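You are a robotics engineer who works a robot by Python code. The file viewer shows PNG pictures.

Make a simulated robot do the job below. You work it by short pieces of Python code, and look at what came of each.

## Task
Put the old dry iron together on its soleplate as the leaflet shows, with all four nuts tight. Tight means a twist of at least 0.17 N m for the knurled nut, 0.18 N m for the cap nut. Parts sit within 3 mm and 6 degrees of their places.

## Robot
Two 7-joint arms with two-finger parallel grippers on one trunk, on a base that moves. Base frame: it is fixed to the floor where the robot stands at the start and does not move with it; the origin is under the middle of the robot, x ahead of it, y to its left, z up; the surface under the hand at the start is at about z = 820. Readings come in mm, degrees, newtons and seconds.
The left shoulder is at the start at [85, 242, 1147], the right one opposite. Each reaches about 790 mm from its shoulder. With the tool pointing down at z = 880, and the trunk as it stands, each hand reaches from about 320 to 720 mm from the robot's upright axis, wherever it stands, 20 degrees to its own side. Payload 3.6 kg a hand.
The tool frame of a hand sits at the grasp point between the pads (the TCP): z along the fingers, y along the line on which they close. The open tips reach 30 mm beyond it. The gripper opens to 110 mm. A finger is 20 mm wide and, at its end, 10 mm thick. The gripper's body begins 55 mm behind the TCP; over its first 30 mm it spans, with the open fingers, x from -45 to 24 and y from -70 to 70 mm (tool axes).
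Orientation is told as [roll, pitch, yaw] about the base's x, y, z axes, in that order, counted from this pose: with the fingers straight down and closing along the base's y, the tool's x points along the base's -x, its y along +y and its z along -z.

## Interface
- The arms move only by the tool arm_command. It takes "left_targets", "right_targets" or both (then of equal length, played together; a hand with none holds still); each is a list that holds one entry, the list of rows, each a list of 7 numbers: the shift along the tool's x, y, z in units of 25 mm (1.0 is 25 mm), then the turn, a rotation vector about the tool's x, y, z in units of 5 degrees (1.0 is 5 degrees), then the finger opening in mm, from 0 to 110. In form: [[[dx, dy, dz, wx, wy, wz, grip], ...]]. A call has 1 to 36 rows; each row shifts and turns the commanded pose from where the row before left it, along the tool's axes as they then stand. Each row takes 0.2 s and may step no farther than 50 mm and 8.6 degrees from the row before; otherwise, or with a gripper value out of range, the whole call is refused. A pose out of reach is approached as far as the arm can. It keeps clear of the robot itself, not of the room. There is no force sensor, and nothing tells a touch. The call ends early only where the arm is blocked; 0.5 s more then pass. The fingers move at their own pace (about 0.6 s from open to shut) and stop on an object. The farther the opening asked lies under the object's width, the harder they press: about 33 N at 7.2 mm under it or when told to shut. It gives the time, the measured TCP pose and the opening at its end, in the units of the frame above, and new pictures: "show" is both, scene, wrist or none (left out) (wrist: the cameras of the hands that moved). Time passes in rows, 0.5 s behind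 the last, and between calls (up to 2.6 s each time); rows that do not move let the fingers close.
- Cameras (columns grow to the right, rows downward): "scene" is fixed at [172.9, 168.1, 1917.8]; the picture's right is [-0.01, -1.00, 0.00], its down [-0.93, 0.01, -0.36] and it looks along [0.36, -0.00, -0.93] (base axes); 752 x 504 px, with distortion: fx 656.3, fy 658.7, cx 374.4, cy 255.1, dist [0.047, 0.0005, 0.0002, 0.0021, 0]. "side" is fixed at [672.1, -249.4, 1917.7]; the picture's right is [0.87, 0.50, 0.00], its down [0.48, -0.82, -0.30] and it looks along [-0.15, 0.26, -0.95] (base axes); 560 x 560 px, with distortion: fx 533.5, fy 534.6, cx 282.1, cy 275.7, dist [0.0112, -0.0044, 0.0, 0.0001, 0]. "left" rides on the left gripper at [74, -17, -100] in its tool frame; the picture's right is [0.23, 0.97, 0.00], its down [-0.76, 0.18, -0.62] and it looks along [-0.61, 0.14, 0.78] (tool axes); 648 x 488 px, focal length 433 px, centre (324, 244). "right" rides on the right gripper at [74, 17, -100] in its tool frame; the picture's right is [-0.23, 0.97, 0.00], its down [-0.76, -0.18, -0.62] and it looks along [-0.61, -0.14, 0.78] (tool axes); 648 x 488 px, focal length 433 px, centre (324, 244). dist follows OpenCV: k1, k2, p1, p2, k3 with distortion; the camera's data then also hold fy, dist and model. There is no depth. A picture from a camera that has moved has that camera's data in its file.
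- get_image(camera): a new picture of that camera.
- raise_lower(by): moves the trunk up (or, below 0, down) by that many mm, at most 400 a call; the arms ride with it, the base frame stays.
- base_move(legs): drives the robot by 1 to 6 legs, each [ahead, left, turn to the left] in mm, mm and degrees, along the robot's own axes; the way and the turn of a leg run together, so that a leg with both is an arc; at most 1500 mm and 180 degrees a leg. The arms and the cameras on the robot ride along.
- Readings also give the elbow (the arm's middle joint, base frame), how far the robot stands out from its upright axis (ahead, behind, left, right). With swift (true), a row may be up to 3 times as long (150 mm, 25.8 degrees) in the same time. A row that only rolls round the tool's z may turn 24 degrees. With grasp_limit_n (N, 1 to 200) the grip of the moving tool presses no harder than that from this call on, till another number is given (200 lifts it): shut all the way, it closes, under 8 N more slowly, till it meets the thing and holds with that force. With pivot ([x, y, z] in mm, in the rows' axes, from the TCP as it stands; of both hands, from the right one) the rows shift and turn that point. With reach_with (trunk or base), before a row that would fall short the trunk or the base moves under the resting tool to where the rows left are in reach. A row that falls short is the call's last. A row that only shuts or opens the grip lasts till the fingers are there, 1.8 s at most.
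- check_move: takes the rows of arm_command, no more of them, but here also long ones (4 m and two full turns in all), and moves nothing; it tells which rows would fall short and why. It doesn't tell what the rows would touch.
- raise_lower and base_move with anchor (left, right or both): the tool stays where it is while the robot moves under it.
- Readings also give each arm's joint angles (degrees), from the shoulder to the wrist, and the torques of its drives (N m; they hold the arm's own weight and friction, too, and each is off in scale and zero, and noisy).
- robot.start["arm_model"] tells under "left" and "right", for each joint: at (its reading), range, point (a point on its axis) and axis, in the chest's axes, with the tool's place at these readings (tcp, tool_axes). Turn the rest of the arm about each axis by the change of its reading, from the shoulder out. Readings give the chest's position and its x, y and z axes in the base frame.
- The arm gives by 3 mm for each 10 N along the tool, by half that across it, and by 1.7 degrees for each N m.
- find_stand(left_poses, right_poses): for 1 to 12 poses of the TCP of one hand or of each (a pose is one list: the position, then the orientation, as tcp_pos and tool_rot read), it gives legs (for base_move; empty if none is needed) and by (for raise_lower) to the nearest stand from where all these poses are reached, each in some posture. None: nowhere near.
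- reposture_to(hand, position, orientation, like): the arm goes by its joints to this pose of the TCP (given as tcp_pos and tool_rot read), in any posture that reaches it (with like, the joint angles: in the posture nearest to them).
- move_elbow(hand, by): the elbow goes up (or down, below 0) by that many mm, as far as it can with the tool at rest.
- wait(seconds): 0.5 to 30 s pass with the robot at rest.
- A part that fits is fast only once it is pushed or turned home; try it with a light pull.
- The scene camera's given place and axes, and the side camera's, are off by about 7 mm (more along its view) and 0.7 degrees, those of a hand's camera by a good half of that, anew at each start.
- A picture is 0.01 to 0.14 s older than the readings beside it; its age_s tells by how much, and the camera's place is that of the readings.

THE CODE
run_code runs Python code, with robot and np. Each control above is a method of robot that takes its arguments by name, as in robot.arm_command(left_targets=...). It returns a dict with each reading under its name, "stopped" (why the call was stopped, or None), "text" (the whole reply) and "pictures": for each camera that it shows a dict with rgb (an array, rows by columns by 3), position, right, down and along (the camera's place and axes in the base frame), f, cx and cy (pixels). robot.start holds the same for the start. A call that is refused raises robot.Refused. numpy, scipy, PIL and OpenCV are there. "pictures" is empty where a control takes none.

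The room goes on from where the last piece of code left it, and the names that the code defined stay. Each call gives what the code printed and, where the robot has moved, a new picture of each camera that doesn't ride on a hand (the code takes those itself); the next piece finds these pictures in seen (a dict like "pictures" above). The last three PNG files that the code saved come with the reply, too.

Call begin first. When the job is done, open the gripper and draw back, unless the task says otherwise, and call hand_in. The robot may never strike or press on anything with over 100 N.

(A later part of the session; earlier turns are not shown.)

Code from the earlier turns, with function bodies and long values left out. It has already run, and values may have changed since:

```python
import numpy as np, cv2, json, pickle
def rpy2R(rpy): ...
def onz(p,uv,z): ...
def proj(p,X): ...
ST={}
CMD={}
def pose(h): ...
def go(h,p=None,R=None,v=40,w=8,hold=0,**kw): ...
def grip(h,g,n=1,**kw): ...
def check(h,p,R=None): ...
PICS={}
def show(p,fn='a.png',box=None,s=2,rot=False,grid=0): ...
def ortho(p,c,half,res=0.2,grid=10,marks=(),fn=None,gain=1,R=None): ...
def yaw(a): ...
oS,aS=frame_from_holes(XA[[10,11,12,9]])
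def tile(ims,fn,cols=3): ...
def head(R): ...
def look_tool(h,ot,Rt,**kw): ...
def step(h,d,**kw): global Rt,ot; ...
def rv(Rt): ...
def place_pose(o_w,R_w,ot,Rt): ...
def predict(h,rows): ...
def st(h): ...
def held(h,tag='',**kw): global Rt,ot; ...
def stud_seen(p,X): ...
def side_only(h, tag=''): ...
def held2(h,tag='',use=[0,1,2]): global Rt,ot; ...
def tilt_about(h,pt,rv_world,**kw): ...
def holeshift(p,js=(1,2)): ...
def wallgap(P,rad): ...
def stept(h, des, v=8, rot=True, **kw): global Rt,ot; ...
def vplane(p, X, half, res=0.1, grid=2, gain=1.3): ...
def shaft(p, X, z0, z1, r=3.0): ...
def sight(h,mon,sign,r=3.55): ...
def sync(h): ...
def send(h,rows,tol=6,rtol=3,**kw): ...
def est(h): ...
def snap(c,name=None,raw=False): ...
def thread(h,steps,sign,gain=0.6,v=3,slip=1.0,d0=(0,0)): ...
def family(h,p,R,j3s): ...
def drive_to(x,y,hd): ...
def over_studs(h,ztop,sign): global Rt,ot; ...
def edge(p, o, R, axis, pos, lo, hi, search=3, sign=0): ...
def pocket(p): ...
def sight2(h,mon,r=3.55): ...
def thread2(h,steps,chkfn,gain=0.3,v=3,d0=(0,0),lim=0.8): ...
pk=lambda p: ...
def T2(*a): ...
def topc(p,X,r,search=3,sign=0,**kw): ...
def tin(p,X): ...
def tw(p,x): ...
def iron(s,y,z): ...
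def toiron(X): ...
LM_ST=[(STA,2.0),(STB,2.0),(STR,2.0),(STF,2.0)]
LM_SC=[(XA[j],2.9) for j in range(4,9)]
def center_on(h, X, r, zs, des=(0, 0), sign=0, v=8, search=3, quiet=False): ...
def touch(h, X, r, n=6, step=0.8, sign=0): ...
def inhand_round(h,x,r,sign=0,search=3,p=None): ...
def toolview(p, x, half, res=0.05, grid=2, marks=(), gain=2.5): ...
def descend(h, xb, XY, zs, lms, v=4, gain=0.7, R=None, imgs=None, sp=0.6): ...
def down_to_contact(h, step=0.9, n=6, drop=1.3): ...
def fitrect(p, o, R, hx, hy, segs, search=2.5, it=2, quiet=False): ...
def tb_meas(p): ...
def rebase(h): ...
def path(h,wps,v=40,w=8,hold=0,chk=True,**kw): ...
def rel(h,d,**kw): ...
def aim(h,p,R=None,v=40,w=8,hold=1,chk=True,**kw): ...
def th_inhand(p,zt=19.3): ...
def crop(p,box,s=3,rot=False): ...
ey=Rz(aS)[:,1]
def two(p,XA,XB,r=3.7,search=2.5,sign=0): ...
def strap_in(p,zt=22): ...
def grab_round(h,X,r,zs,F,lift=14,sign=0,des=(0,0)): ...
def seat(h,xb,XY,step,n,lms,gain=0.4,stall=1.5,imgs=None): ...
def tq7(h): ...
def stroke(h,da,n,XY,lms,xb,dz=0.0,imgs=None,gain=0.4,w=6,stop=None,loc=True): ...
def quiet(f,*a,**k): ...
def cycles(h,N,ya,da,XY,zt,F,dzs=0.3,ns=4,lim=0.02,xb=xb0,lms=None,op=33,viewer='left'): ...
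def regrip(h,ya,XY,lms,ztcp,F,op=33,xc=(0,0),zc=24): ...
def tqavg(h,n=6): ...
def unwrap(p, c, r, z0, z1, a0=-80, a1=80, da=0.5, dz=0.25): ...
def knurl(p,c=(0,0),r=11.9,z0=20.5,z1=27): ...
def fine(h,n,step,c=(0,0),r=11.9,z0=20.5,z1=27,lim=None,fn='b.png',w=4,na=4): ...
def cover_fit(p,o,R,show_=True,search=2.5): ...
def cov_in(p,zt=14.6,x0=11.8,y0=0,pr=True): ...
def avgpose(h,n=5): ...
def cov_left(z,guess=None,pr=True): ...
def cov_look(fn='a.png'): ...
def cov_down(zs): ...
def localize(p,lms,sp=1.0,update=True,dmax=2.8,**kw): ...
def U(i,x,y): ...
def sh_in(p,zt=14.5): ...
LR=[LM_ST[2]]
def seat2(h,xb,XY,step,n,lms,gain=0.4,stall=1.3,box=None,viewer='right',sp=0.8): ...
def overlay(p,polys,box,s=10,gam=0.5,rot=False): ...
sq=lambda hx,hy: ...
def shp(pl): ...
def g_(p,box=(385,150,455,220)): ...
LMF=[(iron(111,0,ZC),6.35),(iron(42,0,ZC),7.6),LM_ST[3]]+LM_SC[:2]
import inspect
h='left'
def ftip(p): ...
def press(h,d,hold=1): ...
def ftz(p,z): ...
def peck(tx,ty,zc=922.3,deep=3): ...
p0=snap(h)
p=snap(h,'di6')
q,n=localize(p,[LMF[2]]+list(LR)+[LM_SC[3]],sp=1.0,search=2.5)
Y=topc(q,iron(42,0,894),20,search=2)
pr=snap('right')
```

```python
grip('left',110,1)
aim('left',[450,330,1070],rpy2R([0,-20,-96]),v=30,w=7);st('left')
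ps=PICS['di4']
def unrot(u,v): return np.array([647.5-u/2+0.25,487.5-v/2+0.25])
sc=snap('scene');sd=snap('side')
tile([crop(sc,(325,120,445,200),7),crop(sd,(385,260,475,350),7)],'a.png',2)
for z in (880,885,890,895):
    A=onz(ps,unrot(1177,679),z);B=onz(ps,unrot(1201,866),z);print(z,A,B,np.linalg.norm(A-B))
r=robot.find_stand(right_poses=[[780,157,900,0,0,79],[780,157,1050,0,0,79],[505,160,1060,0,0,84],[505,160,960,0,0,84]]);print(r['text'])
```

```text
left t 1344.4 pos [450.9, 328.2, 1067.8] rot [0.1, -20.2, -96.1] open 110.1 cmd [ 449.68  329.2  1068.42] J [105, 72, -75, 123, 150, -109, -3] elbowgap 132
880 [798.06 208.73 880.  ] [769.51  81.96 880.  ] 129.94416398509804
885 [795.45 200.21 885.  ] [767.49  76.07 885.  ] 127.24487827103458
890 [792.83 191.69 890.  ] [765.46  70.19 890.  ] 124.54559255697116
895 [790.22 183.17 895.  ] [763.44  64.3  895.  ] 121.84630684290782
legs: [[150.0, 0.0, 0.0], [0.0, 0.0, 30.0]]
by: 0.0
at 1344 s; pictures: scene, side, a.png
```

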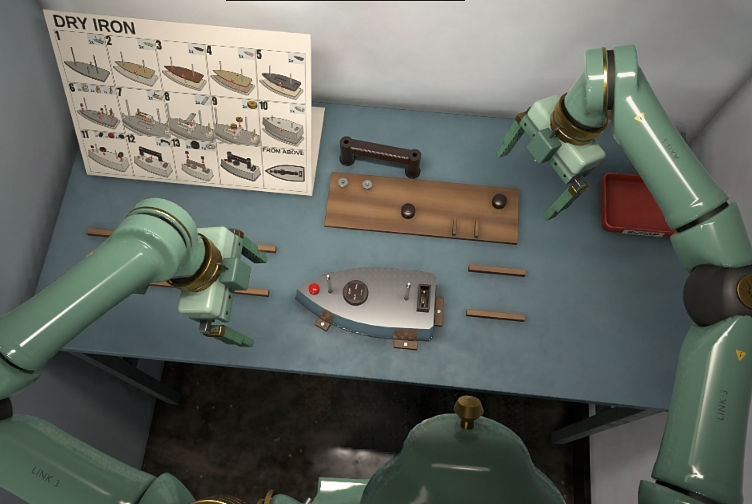

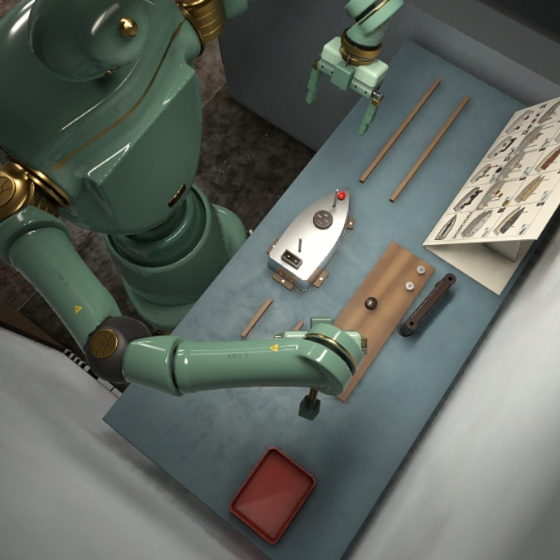

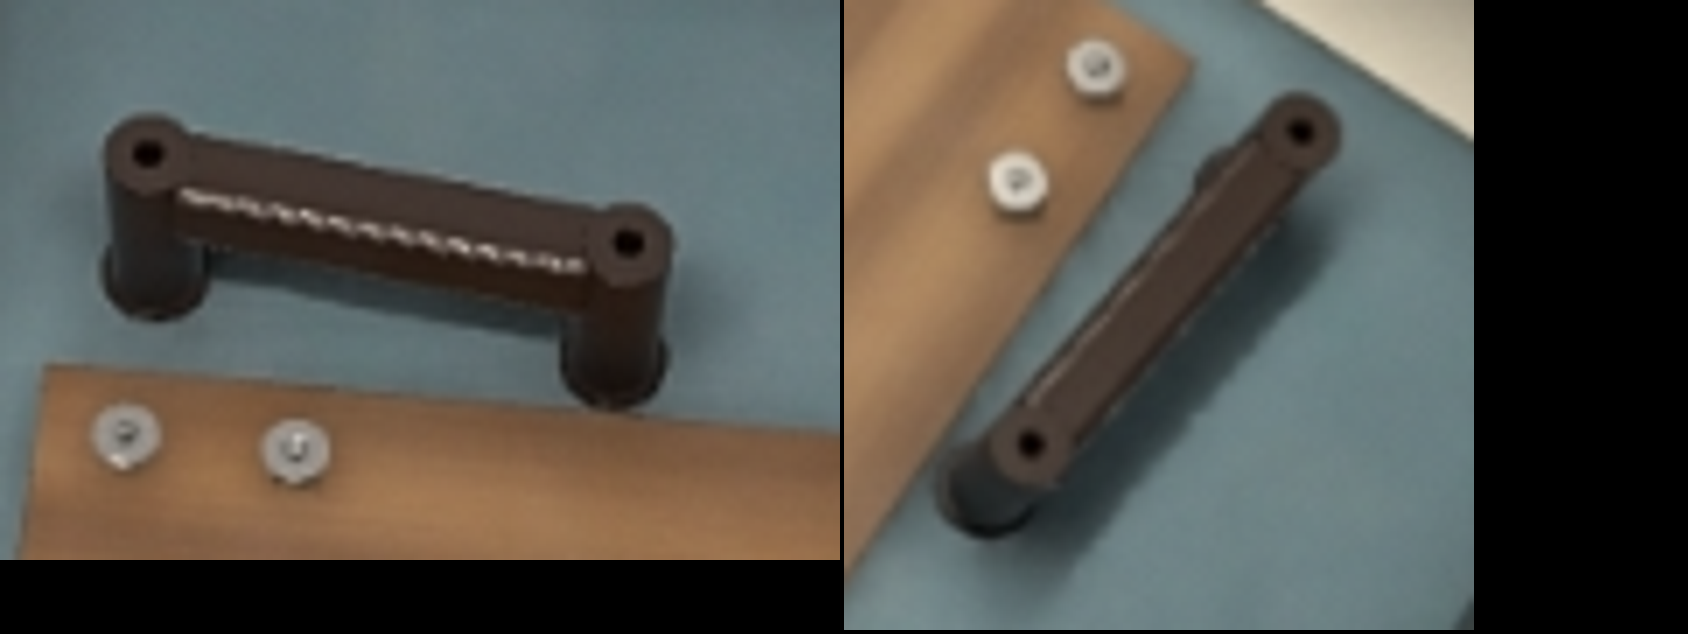

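```python
print({k:v for k,v in ST.items() if 'elbow' in k or 'base' in k or 'stand' in k or 'chest' in k})
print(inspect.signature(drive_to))
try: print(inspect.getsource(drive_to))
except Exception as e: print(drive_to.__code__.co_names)
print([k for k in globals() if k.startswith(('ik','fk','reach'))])
for P in ([[781,136,900,0,0,77],[781,136,1010,0,0,77]],[[781,136,900,0,0,77]],[[781,136,900,0,0,-103],[781,136,1010,0,0,-103]]):
    print(robot.find_stand(right_poses=P)['text'].replace('\n',' '),'|',robot.find_stand(left_poses=P)['text'].replace('\n',' '))
```

```text
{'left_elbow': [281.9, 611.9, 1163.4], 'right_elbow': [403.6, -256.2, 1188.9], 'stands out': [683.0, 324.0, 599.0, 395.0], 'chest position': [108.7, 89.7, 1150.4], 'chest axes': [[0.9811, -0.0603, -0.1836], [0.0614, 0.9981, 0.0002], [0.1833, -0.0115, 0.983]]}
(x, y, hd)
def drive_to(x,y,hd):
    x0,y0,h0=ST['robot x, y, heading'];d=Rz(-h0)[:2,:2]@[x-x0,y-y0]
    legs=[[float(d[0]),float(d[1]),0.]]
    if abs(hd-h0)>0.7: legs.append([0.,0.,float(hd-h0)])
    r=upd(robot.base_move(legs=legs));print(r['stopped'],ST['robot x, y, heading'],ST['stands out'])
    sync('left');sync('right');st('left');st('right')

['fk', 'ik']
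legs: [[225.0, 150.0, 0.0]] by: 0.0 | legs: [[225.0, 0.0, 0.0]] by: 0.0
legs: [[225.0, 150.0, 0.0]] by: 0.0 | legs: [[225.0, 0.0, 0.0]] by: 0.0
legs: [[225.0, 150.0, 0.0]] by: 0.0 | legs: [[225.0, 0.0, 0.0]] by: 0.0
at 1344 s; pictures: scene, side
```

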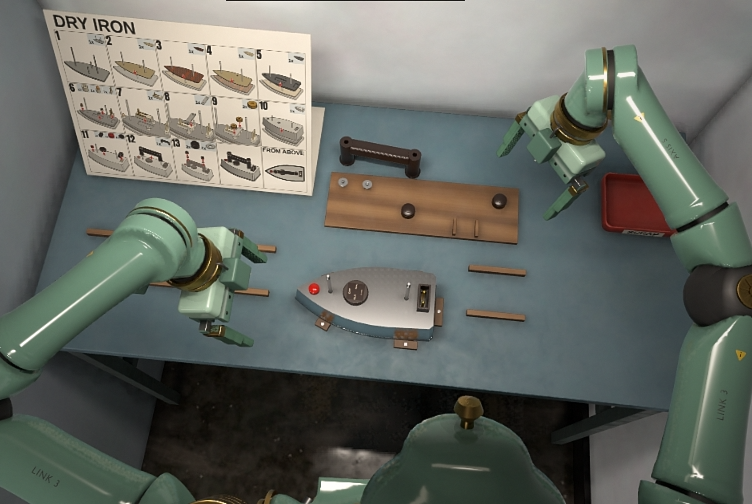

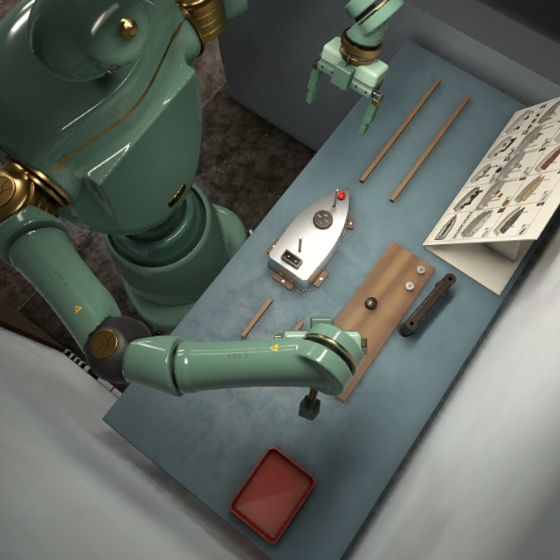

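```python
bx,by,bh=ST['robot x, y, heading'];print(bx,by,bh)
for sx,sy in ((115,176),(135,176),(150,176),(150,200),(165,200)):
    d=np.array([bx-sx,by-sy,0])
    print(sx,sy,[check('right',np.array(P)+d,yaw(a))[:75] for P,a in (([781,136,900],77),([781,136,1000],77),([505,160,1060],84))])
print('left')
for sx,sy in ((115,60),(135,40),(150,20),(150,60)):
    d=np.array([bx-sx,by-sy,0])
    print(sx,sy,[check('left',np.array(P)+d,yaw(a))[:75] for P,a in (([781,136,900],-103),([781,136,1000],-103))])
```

```text
40.7 91.9 -3.4
115 176 ['right hand would fall short: row 5, 6 (row 5: the arm is stretched; short b', 'right hand would fall short: row 5, 6 (row 5: the arm is stretched; short b', 'every row is in reach']
135 176 ['right hand would fall short: row 6 (row 6: the arm is stretched; short by 1', 'right hand would fall short: row 6 (row 6: the arm is stretched; short by 1', 'every row is in reach']
150 176 ['every row is in reach', 'every row is in reach', 'every row is in reach']
150 200 ['every row is in reach', 'every row is in reach', 'every row is in reach']
165 200 ['every row is in reach', 'every row is in reach', 'every row is in reach']
left
115 60 ['every row is in reach', 'every row is in reach']
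135 40 ['every row is in reach', 'every row is in reach']
150 20 ['every row is in reach', 'every row is in reach']
150 60 ['every row is in reach', 'every row is in reach']
at 1344 s; pictures: scene, side
```

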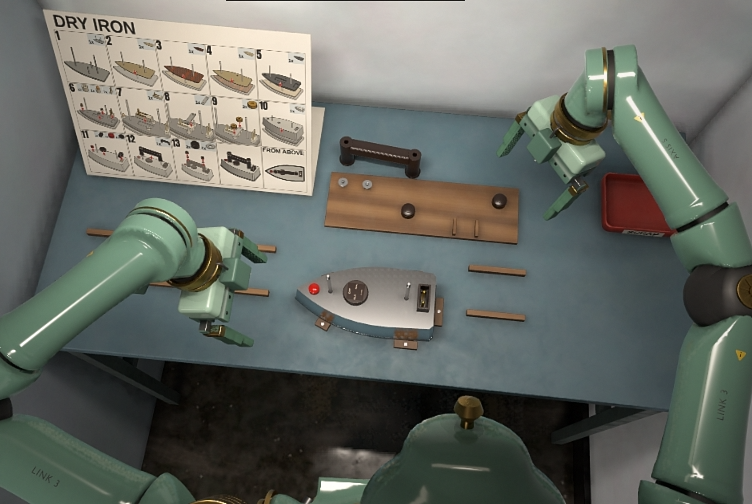

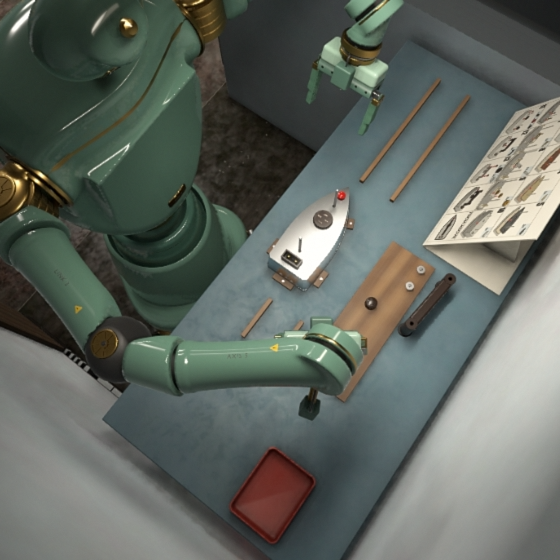

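```python
aim('left',[450,235,1080],rpy2R([0,-15,-96]),v=30,w=7);st('left')
print(ST['left_elbow'])
```

```text
left t 1345.7 pos [448.9, 237.4, 1079.4] rot [0.2, -14.7, -96.1] open 110.1 cmd [ 448.87  235.82 1080.4 ] J [111, 53, -78, 123, 146, -108, 15] elbowgap 188
[357.2, 548.9, 1190.1]
at 1346 s; pictures: scene, side
```

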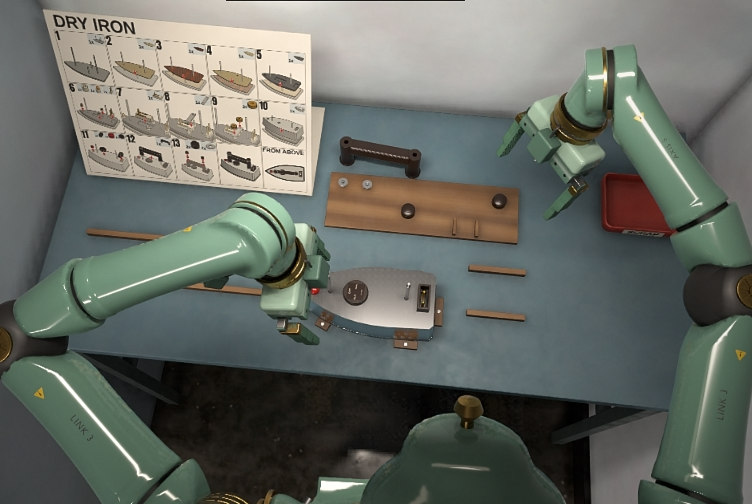

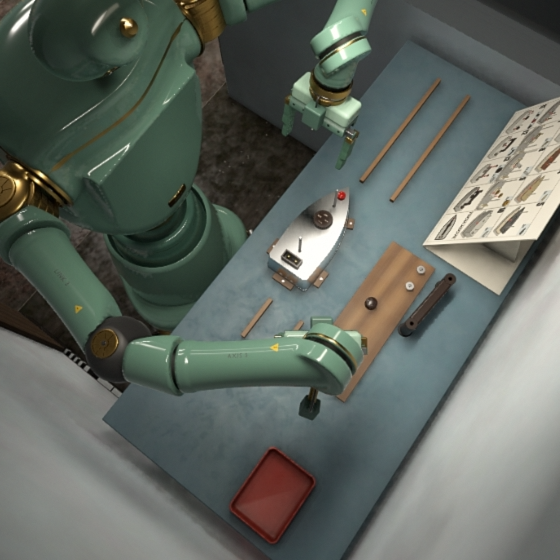

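```python
drive_to(157,190,-3.4)
h='right'
print(check(h,[775,130,1000],yaw(77.3)))
```

```text
None [152.1, 191.0, -3.4] [683.0, 304.0, 542.0, 395.0]
left t 1348.2 pos [565.7, 335.7, 1079.5] rot [0.2, -14.8, -96.0] open 110.1 cmd [ 565.7  335.7 1079.5] J [111, 53, -78, 123, 146, -108, 15] elbowgap 78
right t 1348.2 pos [748.6, 15.3, 1065.8] rot [-0.1, -17.8, 119.9] open 109.9 cmd [ 748.6   15.3 1065.8] J [108, 21, -83, 55, -116, 126, 51] elbowgap 228
every row is in reach
at 1348 s; pictures: scene, side
```

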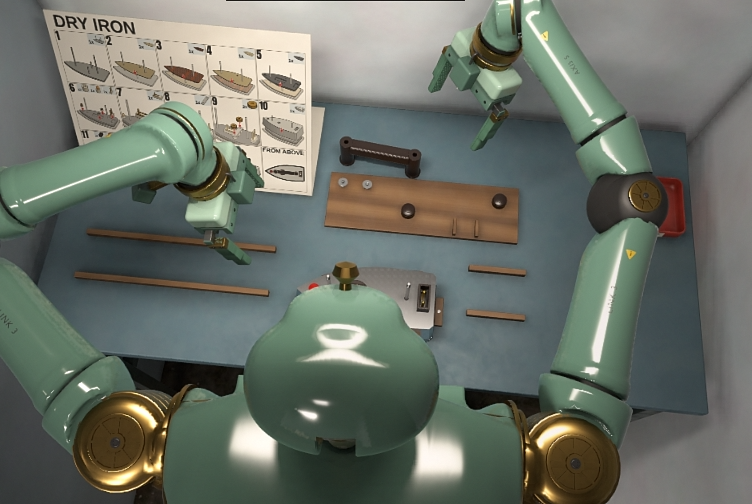

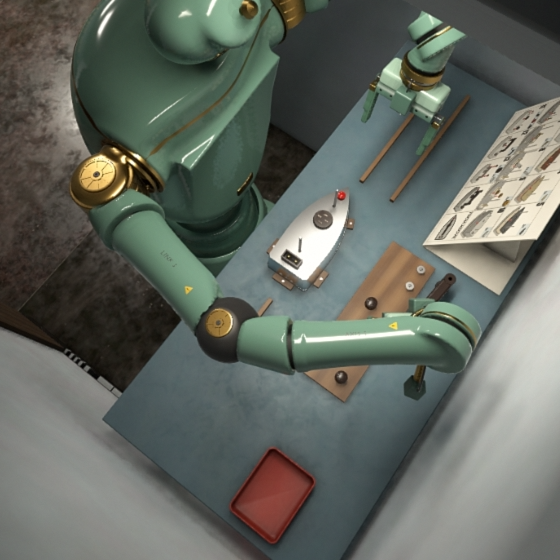

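```python
grip(h,60,1)
aim(h,[768,100,1010],yaw(77.3),v=25,w=7);st(h)
pa=snap(h,'ha0')
aim(h,[778,128,960],yaw(77.3),v=20,w=7);st(h)
pb=snap(h,'ha1')
show(pa,'a.png');show(pb,'b.png')
for p in (pa,pb):
    for z in (884,886.5,889):
        two(p,np.array([795,198,z]),np.array([767,74,z]),r=4.2,search=6)
```

```text
right t 1351.1 pos [766.5, 101.5, 1010.9] rot [-0.2, -0.1, 77.3] open 60.2 cmd [ 768.  100. 1010.] J [104, 6, -84, 53, -131, 119, 106] elbowgap 300
right t 1352.0 pos [779.4, 126.5, 958.3] rot [0.4, 0.0, 77.3] open 60.2 cmd [778. 128. 960.] J [99, -1, -85, 42, -132, 113, 106] elbowgap 302
 two [780.56 138.3  884.  ] head 77.55 len 126.21 q 0.71 1.0 in tool [-102.01   -4.77  126.99] [ 24.2   -5.32 126.79]
 two [780.08 137.1  886.5 ] head 77.55 len 124.85 q 0.75 1.0 in tool [-100.06   -4.57  124.48] [ 24.79  -5.13 124.29]
 two [779.59 135.9  889.  ] head 77.56 len 123.48 q 0.75 1.0 in tool [-98.1   -4.37 121.98] [ 25.38  -4.93 121.79]
 two [781.71 136.85 884.  ] head 77.52 len 127.18 q 0.81 0.38 in tool [-73.64  -0.83  75.12] [53.54 -1.32 75.12]
 two [781.26 135.74 886.5 ] head 77.50 len 125.44 q 0.9 0.38 in tool [-71.59  -0.64  72.62] [53.85 -1.09 72.62]
 two [778.03 137.67 889.  ] head 74.25 len 119.04 q 0.94 0.29 in tool [-69.47  -0.44  70.12] [49.4   5.88 70.15]
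at 1352 s; pictures: scene, side, a.png, b.png
```

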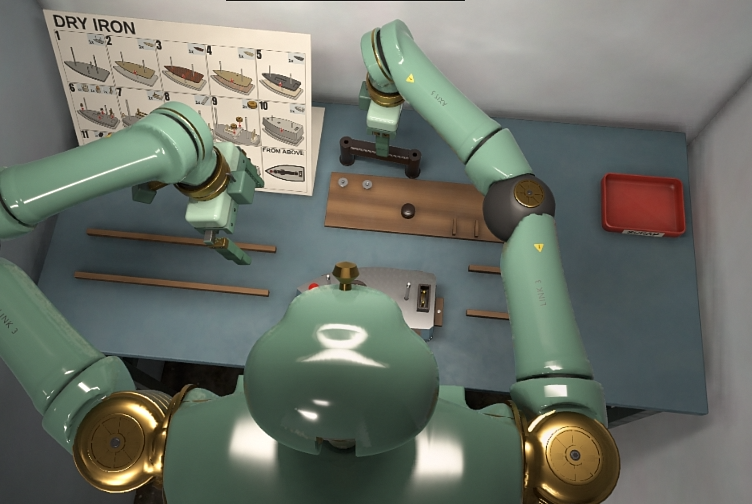

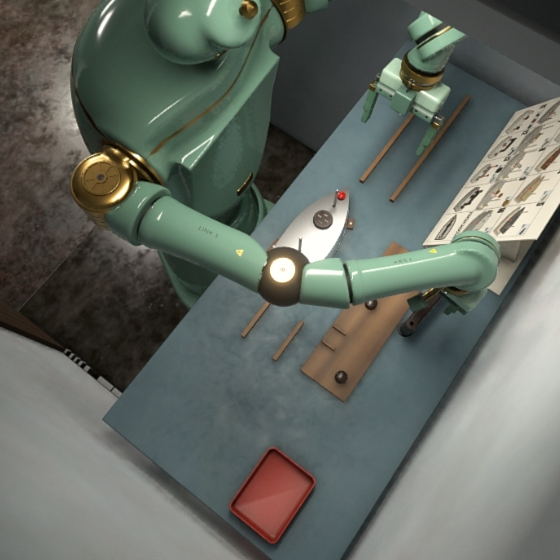

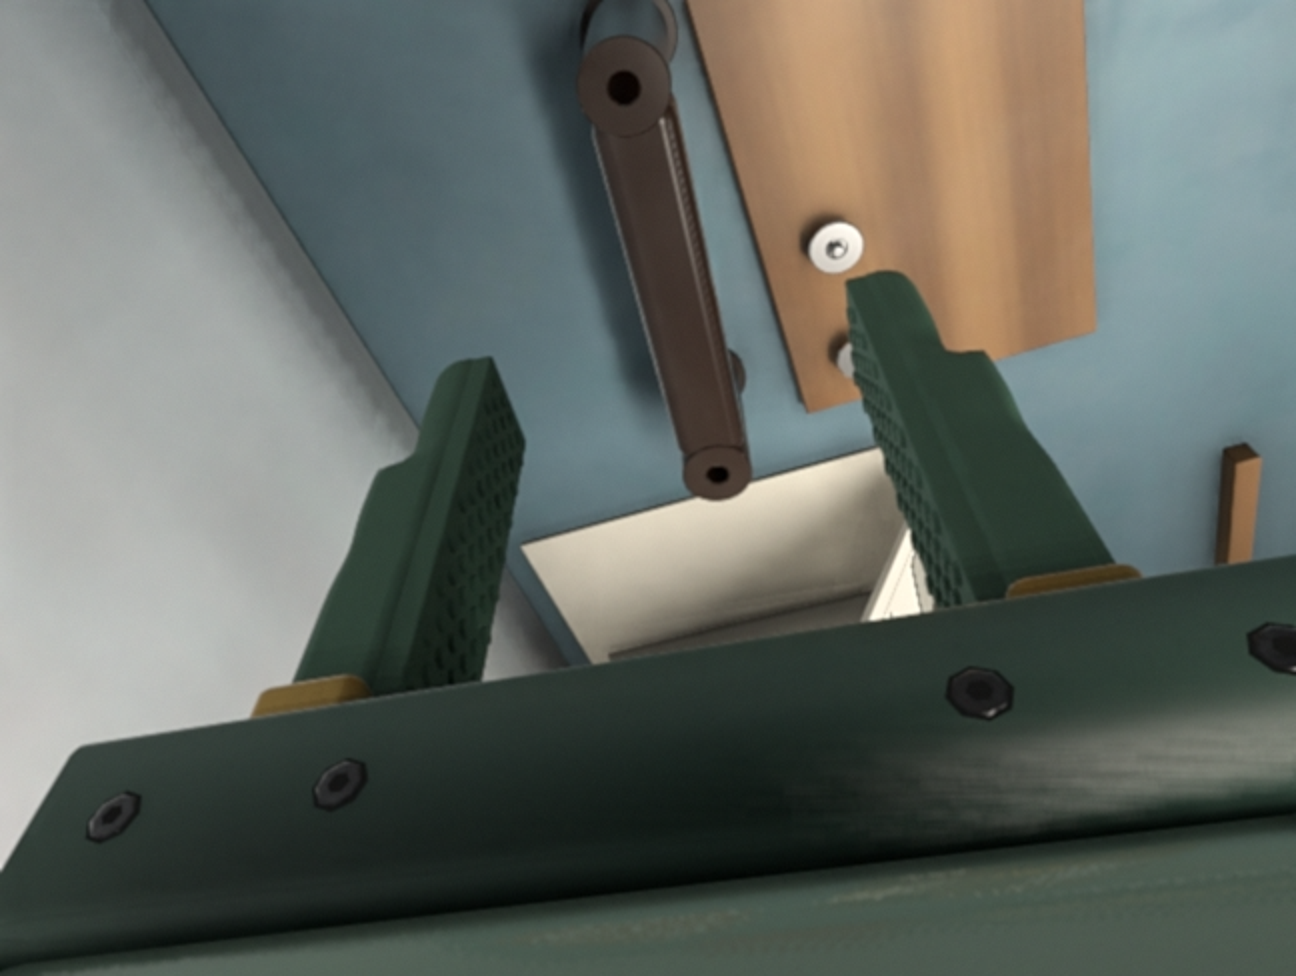

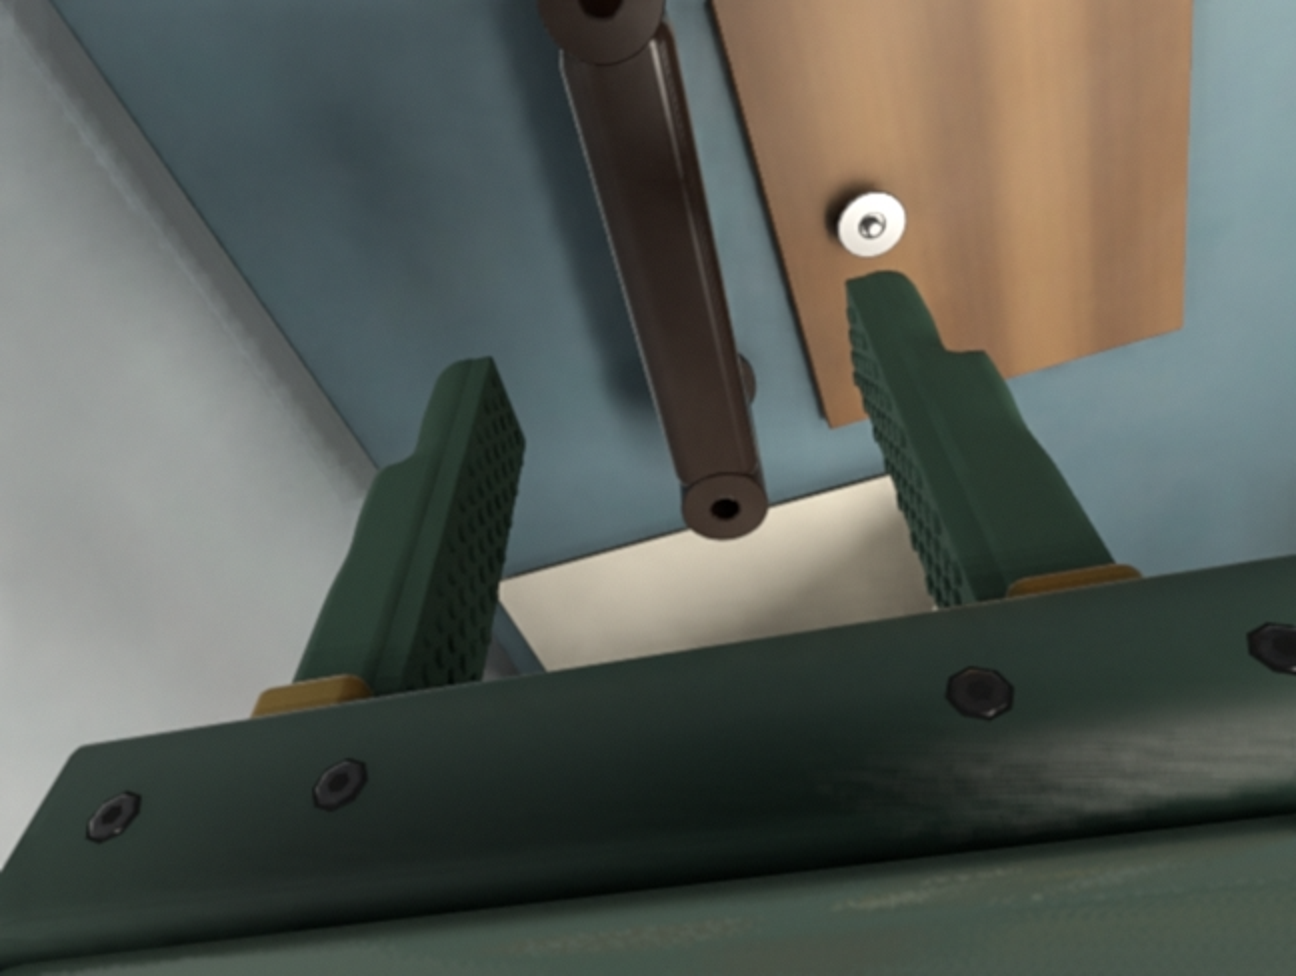

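```python
A=np.array([795.2,198.4,885]);B=np.array([767.9,75.0,885])
grip(h,46,1)
def over_handle(z,xn=53):
    global A,B
    u=(A-B);u/=np.linalg.norm(u);a=np.degrees(np.arctan2(u[1],u[0]))
    aim(h,B+u*xn+[0,0,z],yaw(a),v=10,w=4,chk=False)
    p=snap(h);Bn,r,q=topc(p,B,4.2,search=3);print('near',Bn,r,q,tin(p,Bn))
    if z>35:
        An,r2,q2=topc(p,A,4.2,search=3);print('far',An,r2,q2,tin(p,An),np.linalg.norm(An-Bn))
        if q2>0.6 and q>0.6: A,B=An,Bn
    elif q>0.6: A=A+Bn-B;B=Bn
    return p
p=over_handle(58,50);p=over_handle(45,52);p2=over_handle(22);st(h)
show(p2,'a.png');ortho(p,(A+B)/2,(40,85),0.15,10,gain=2).save('b.png')
```

```text
near [767.38  73.91 885.  ] 4.12 0.73 [51.07  0.51 58.35]
far [794.1  196.41 885.  ] 3.72 0.75 [-74.31   1.02  58.35] 125.38322765747998
near [767.25  74.18 885.  ] 3.99 0.98 [51.4   0.64 44.53]
far [794.34 196.27 885.  ] 3.49 0.81 [-73.66  -0.04  44.53] 125.0677481689222
near [767.05  73.92 885.  ] 3.99 0.96 [53.87 -0.04 22.61]
right t 1355.7 pos [778.9, 127.5, 908.5] rot [0.1, 0.1, 77.3] open 46.3 cmd [777.38 127.31 908.  ] J [94, -2, -85, 41, -133, 107, 108] elbowgap 305
at 1356 s; pictures: scene, side, a.png, b.png
```

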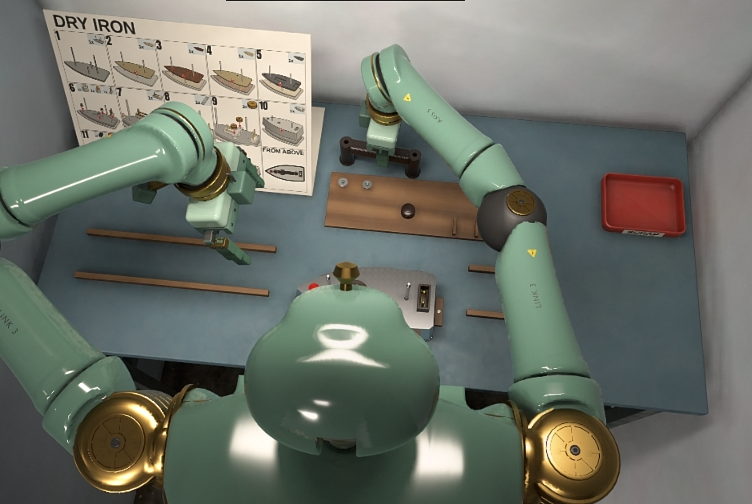

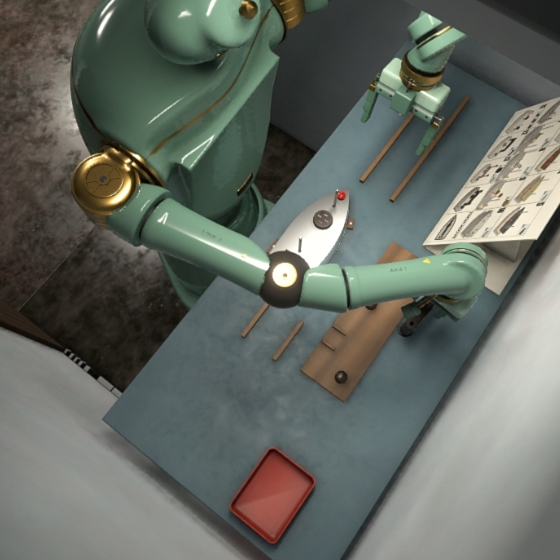

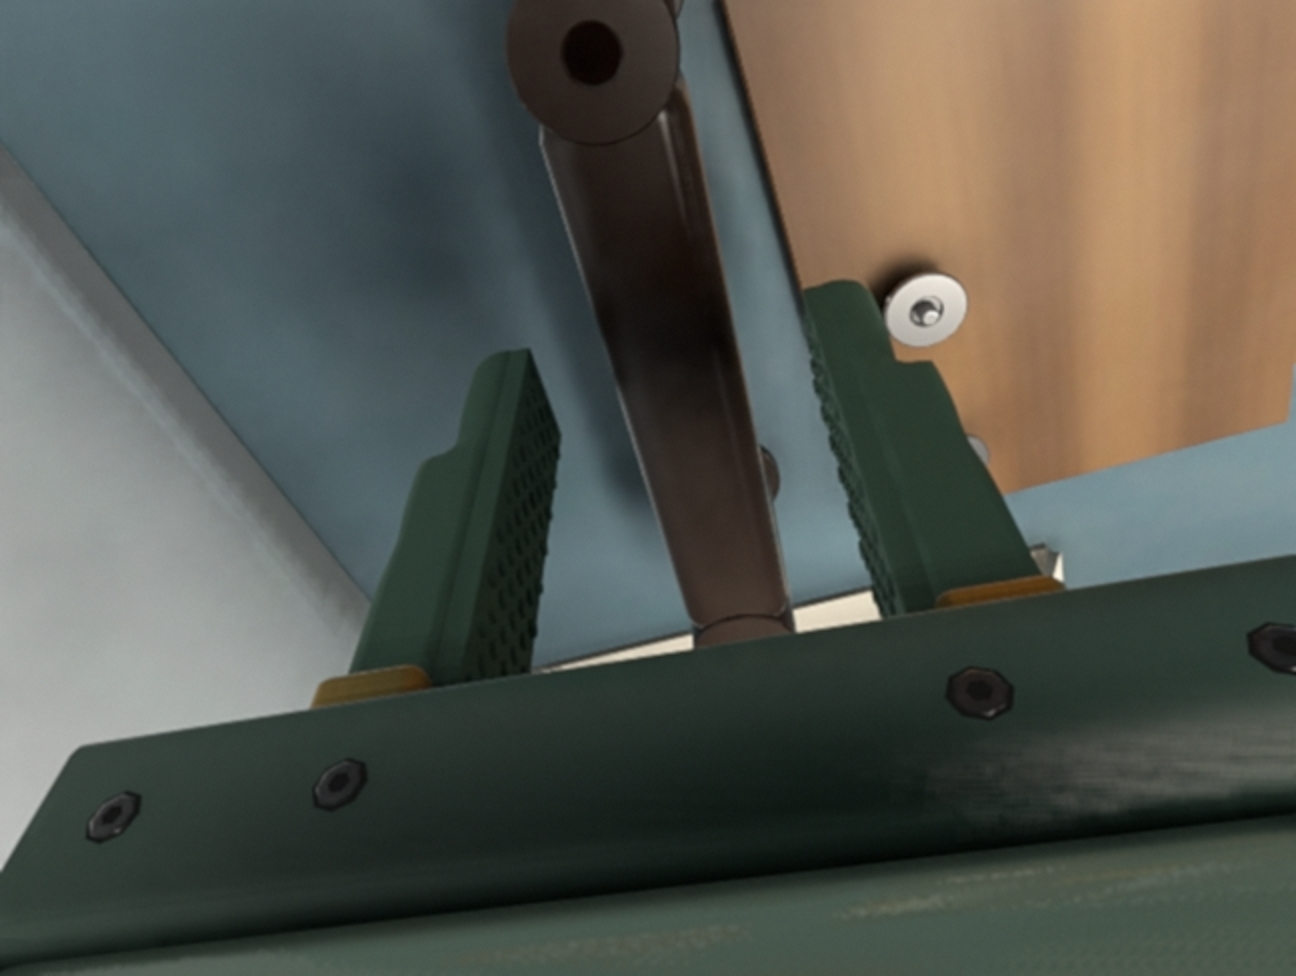

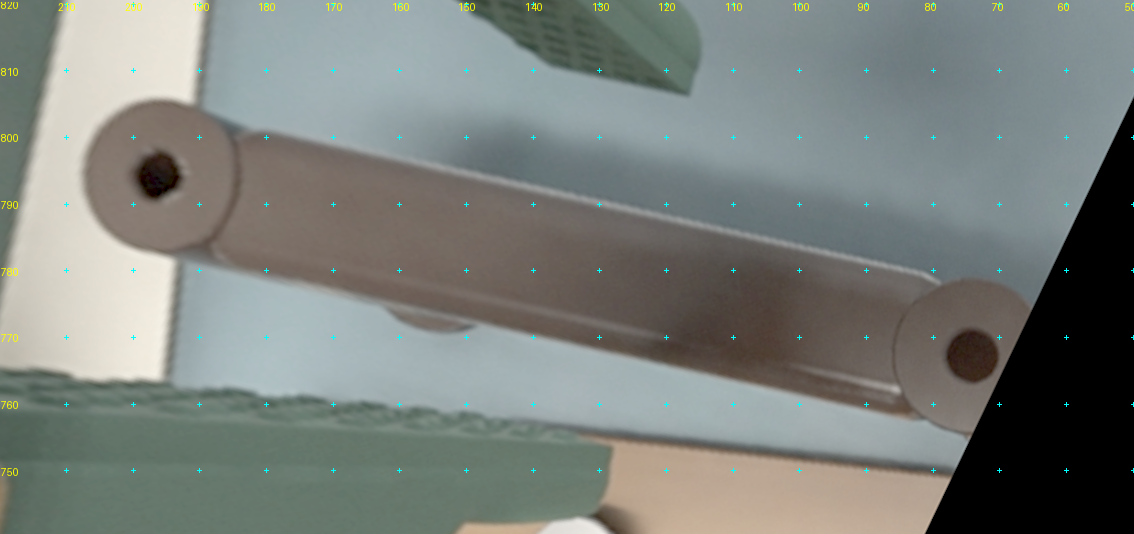

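```python
p3=over_handle(8)
grip(h,0,2,grasp_limit_n=30)
p4=snap(h,'ha2');st(h);print(topc(p4,B,4.0,search=2),tin(p4,topc(p4,B,4.0,search=2)[0]))
xn=tin(p4,topc(p4,B-[0,0,0.7],4.0,search=2)[0]);print(xn)
rel(h,[0,0,15],v=5,hold=1,chk=False);st(h)
p5=snap(h,'ha3');print(inhand_round(h,xn,4.0,p=p5,search=2),inhand_round(h,xn,11.5,p=p5,search=2))
tile([crop(p3,(200,0,480,340),2),crop(p4,(200,0,480,340),2),crop(p5,(200,0,480,340),2)],'a.png',3)
```

```text
near [767.53  74.05 885.  ] 3.97 0.96 [52.94 -0.72  7.46]
right t 1357.3 pos [779.2, 126.2, 893.0] rot [0.1, -0.1, 77.6] open 22.3 cmd [777.12 126.46 893.44] J [92, -2, -85, 40, -133, 106, 108] elbowgap 308
(array([766.46,  74.35, 885.  ]), np.float64(3.95), np.float64(0.96)) [52.89  0.39  7.46]
[52.72  0.32  8.16]
right t 1358.5 pos [778.7, 126.2, 907.8] rot [0.1, 0.0, 77.6] open 22.3 cmd [777.12 126.46 908.44] J [94, -2, -85, 42, -133, 107, 108] elbowgap 304
(array([52.74,  0.29,  8.16]), np.float64(3.99), np.float64(1.0)) (array([52.46,  0.48,  8.16]), np.float64(11.65), np.float64(0.54))
at 1359 s; pictures: scene, side, a.png
```

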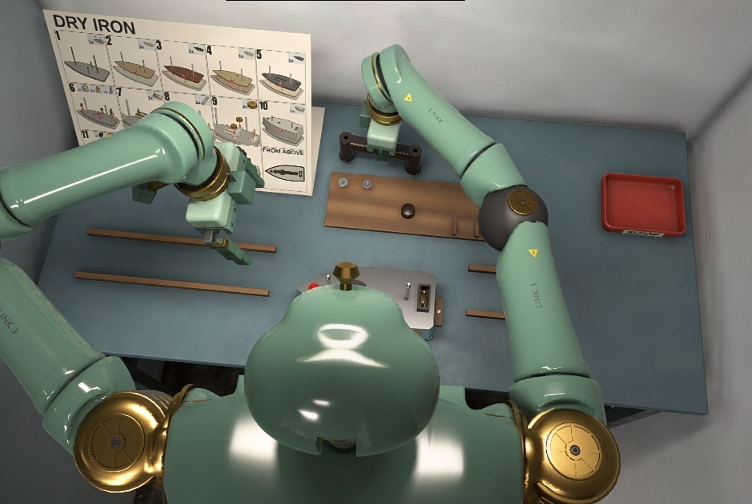

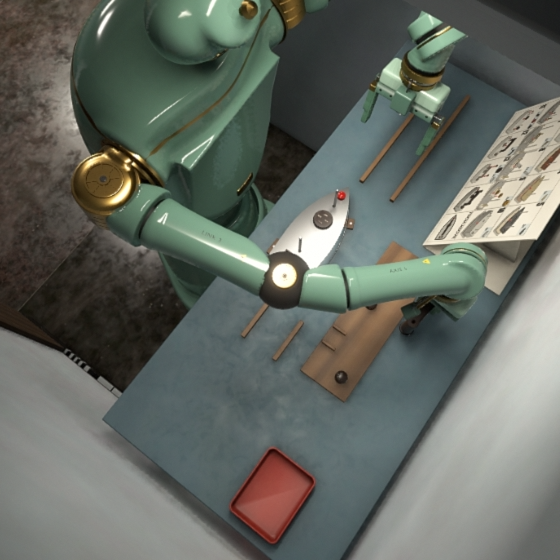

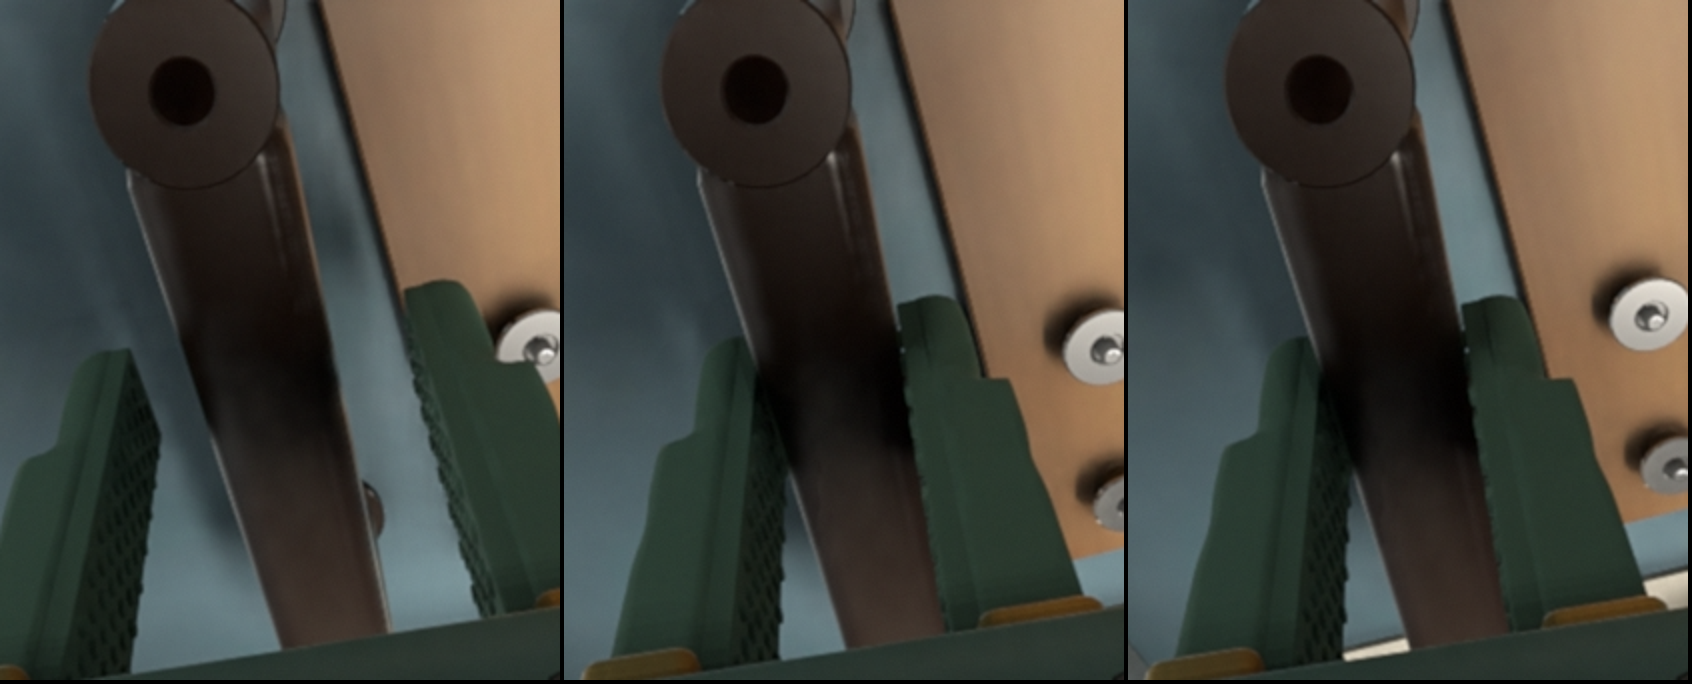

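```python
rel(h,[0,0,60],v=15,hold=0,chk=False)
aim(h,[700,125,1060],yaw(aS),v=25,w=5);st(h)
drive_to(115,176,-3.4)
p=snap(h);print(inhand_round(h,xn,4.0,p=p,search=2))
aim('left',[575,390,1020],rpy2R([0,-30,-108]),v=25,w=6);st('left')
pl=snap('left');show(pl,'a.png',rot=True)
```

```text
right t 1361.3 pos [700.9, 124.3, 1061.1] rot [-0.4, 0.1, 83.7] open 22.3 cmd [ 699.09  125.89 1061.11] J [108, 11, -82, 74, -130, 126, 112] elbowgap 280
None [116.0, 174.0, -3.2] [604.0, 283.0, 542.0, 342.0]
left t 1362.7 pos [528.3, 319.6, 1079.4] rot [0.1, -14.8, -96.0] open 110.1 cmd [ 528.3  319.6 1079.4] J [111, 53, -78, 123, 146, -108, 15] elbowgap 96
right t 1362.7 pos [663.9, 110.1, 1061.5] rot [-0.4, 0.1, 83.7] open 22.3 cmd [ 663.9  110.1 1061.5] J [108, 11, -82, 74, -130, 126, 112] elbowgap 262
(array([52.7 ,  0.25,  8.16]), np.float64(4.07), np.float64(0.83))
left t 1364.3 pos [573.0, 390.7, 1018.8] rot [-0.1, -30.0, -107.7] open 110.1 cmd [ 575.  390. 1020.] J [91, 65, -71, 110, 148, -103, -26] elbowgap 64
at 1364 s; pictures: scene, side, a.png
```

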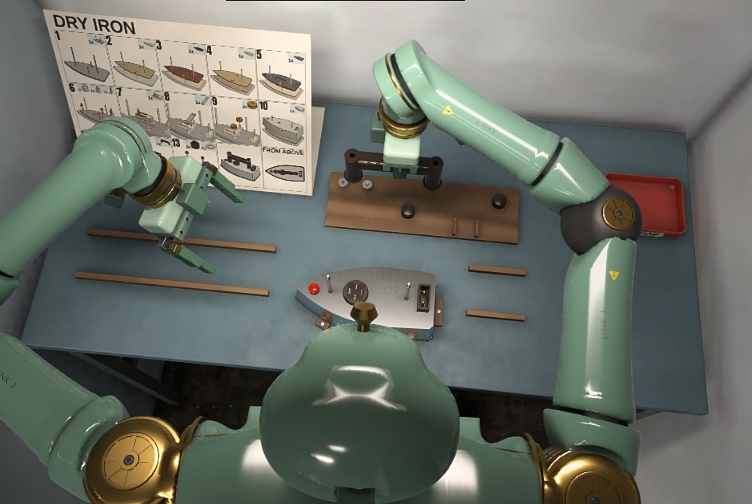

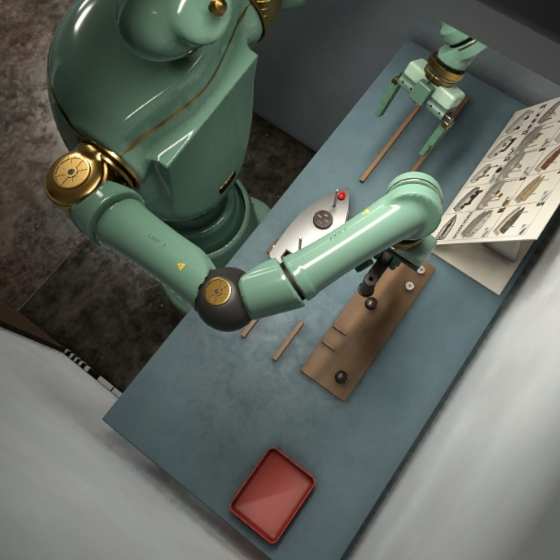

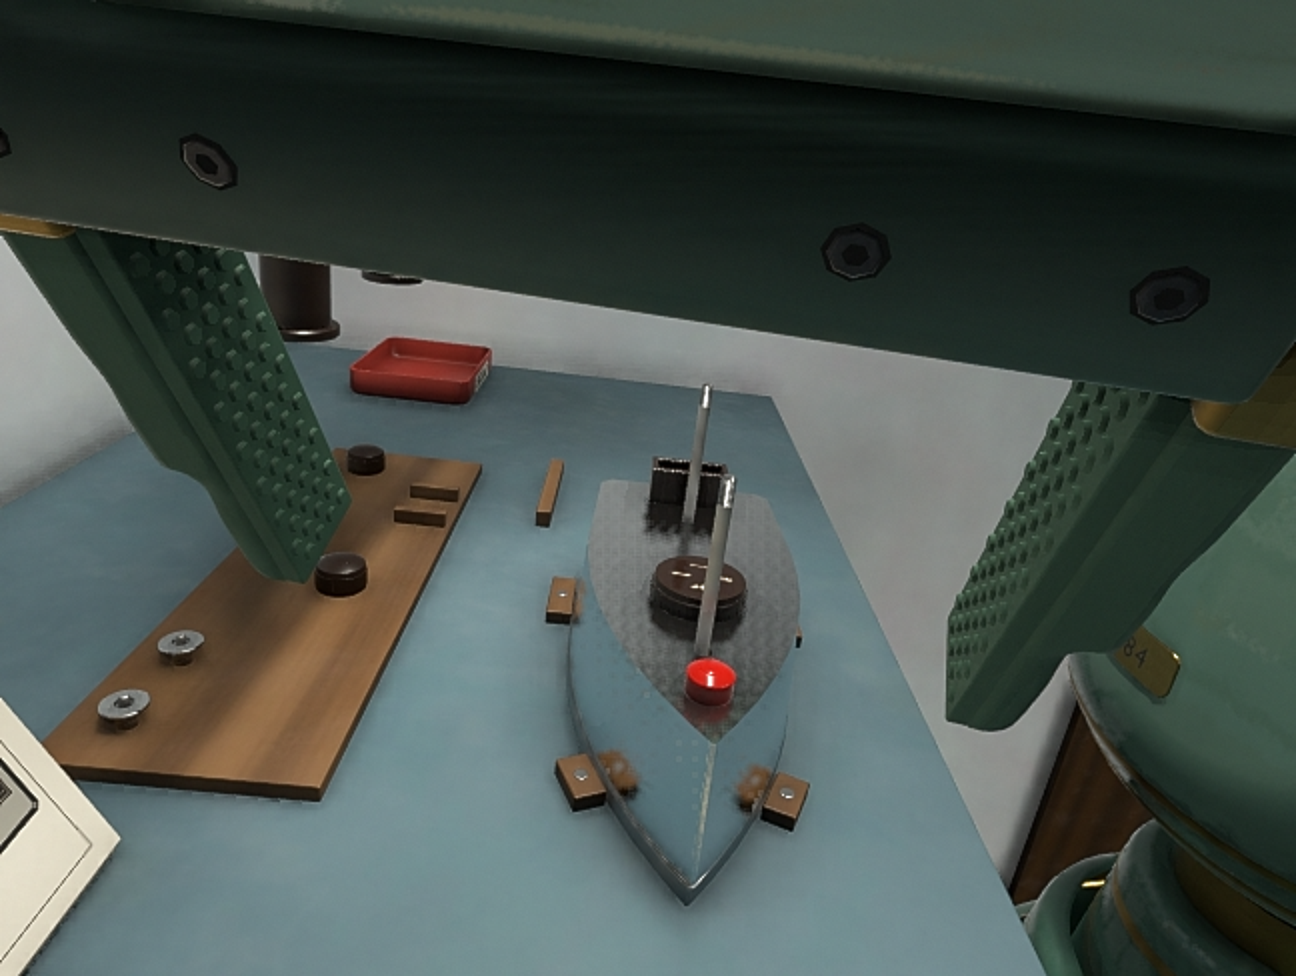

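```python
xbn=np.array([52.7,0.28,72.4]);xbf=xbn-[126,0,0];xbm=(xbn+xbf)/2
R=yaw(aS);mid=iron(21,0,0)
def tcp_for(P): return np.array(P)-R@xbm
print(R[:,1],ey)
T=tcp_for(np.r_[mid[:2],980]);aim(h,T-35*R[:,1],R,v=20,w=5);st(h)
p=snap(h);q,n=localize(p,LM_ST[2:]+LM_SC,sp=1.0,search=3,fn='b.png');show(p,'a.png')
for X,r in LM_ST[2:]+LM_SC: print(X,proj(q,X)*2)
```

```text
[-0.99  0.11  0.  ] [-0.99  0.11  0.  ]
right t 1366.0 pos [538.9, 145.7, 1051.4] rot [-0.2, 0.0, 83.8] open 22.3 cmd [ 539.73  146.38 1052.4 ] J [104, 13, -76, 103, -131, 130, 136] elbowgap 250
 localize: nothing seen
 localize: nothing seen
[498.95  97.81 959.5 ] [786.1  -67.37]
[512.59 223.07 959.5 ] [845.53 447.53]
[556.02 230.15 828.64] [689.09 302.61]
[471.91 239.35 828.9 ] [896.35 258.63]
[561.03  84.17 828.7 ] [532.93 -89.82]
[435.39  98.04 828.78] [ 941.55 -207.11]
[492.41  38.47 828.44] [ 696.48 -383.94]
at 1366 s; pictures: scene, side, b.png, a.png
```

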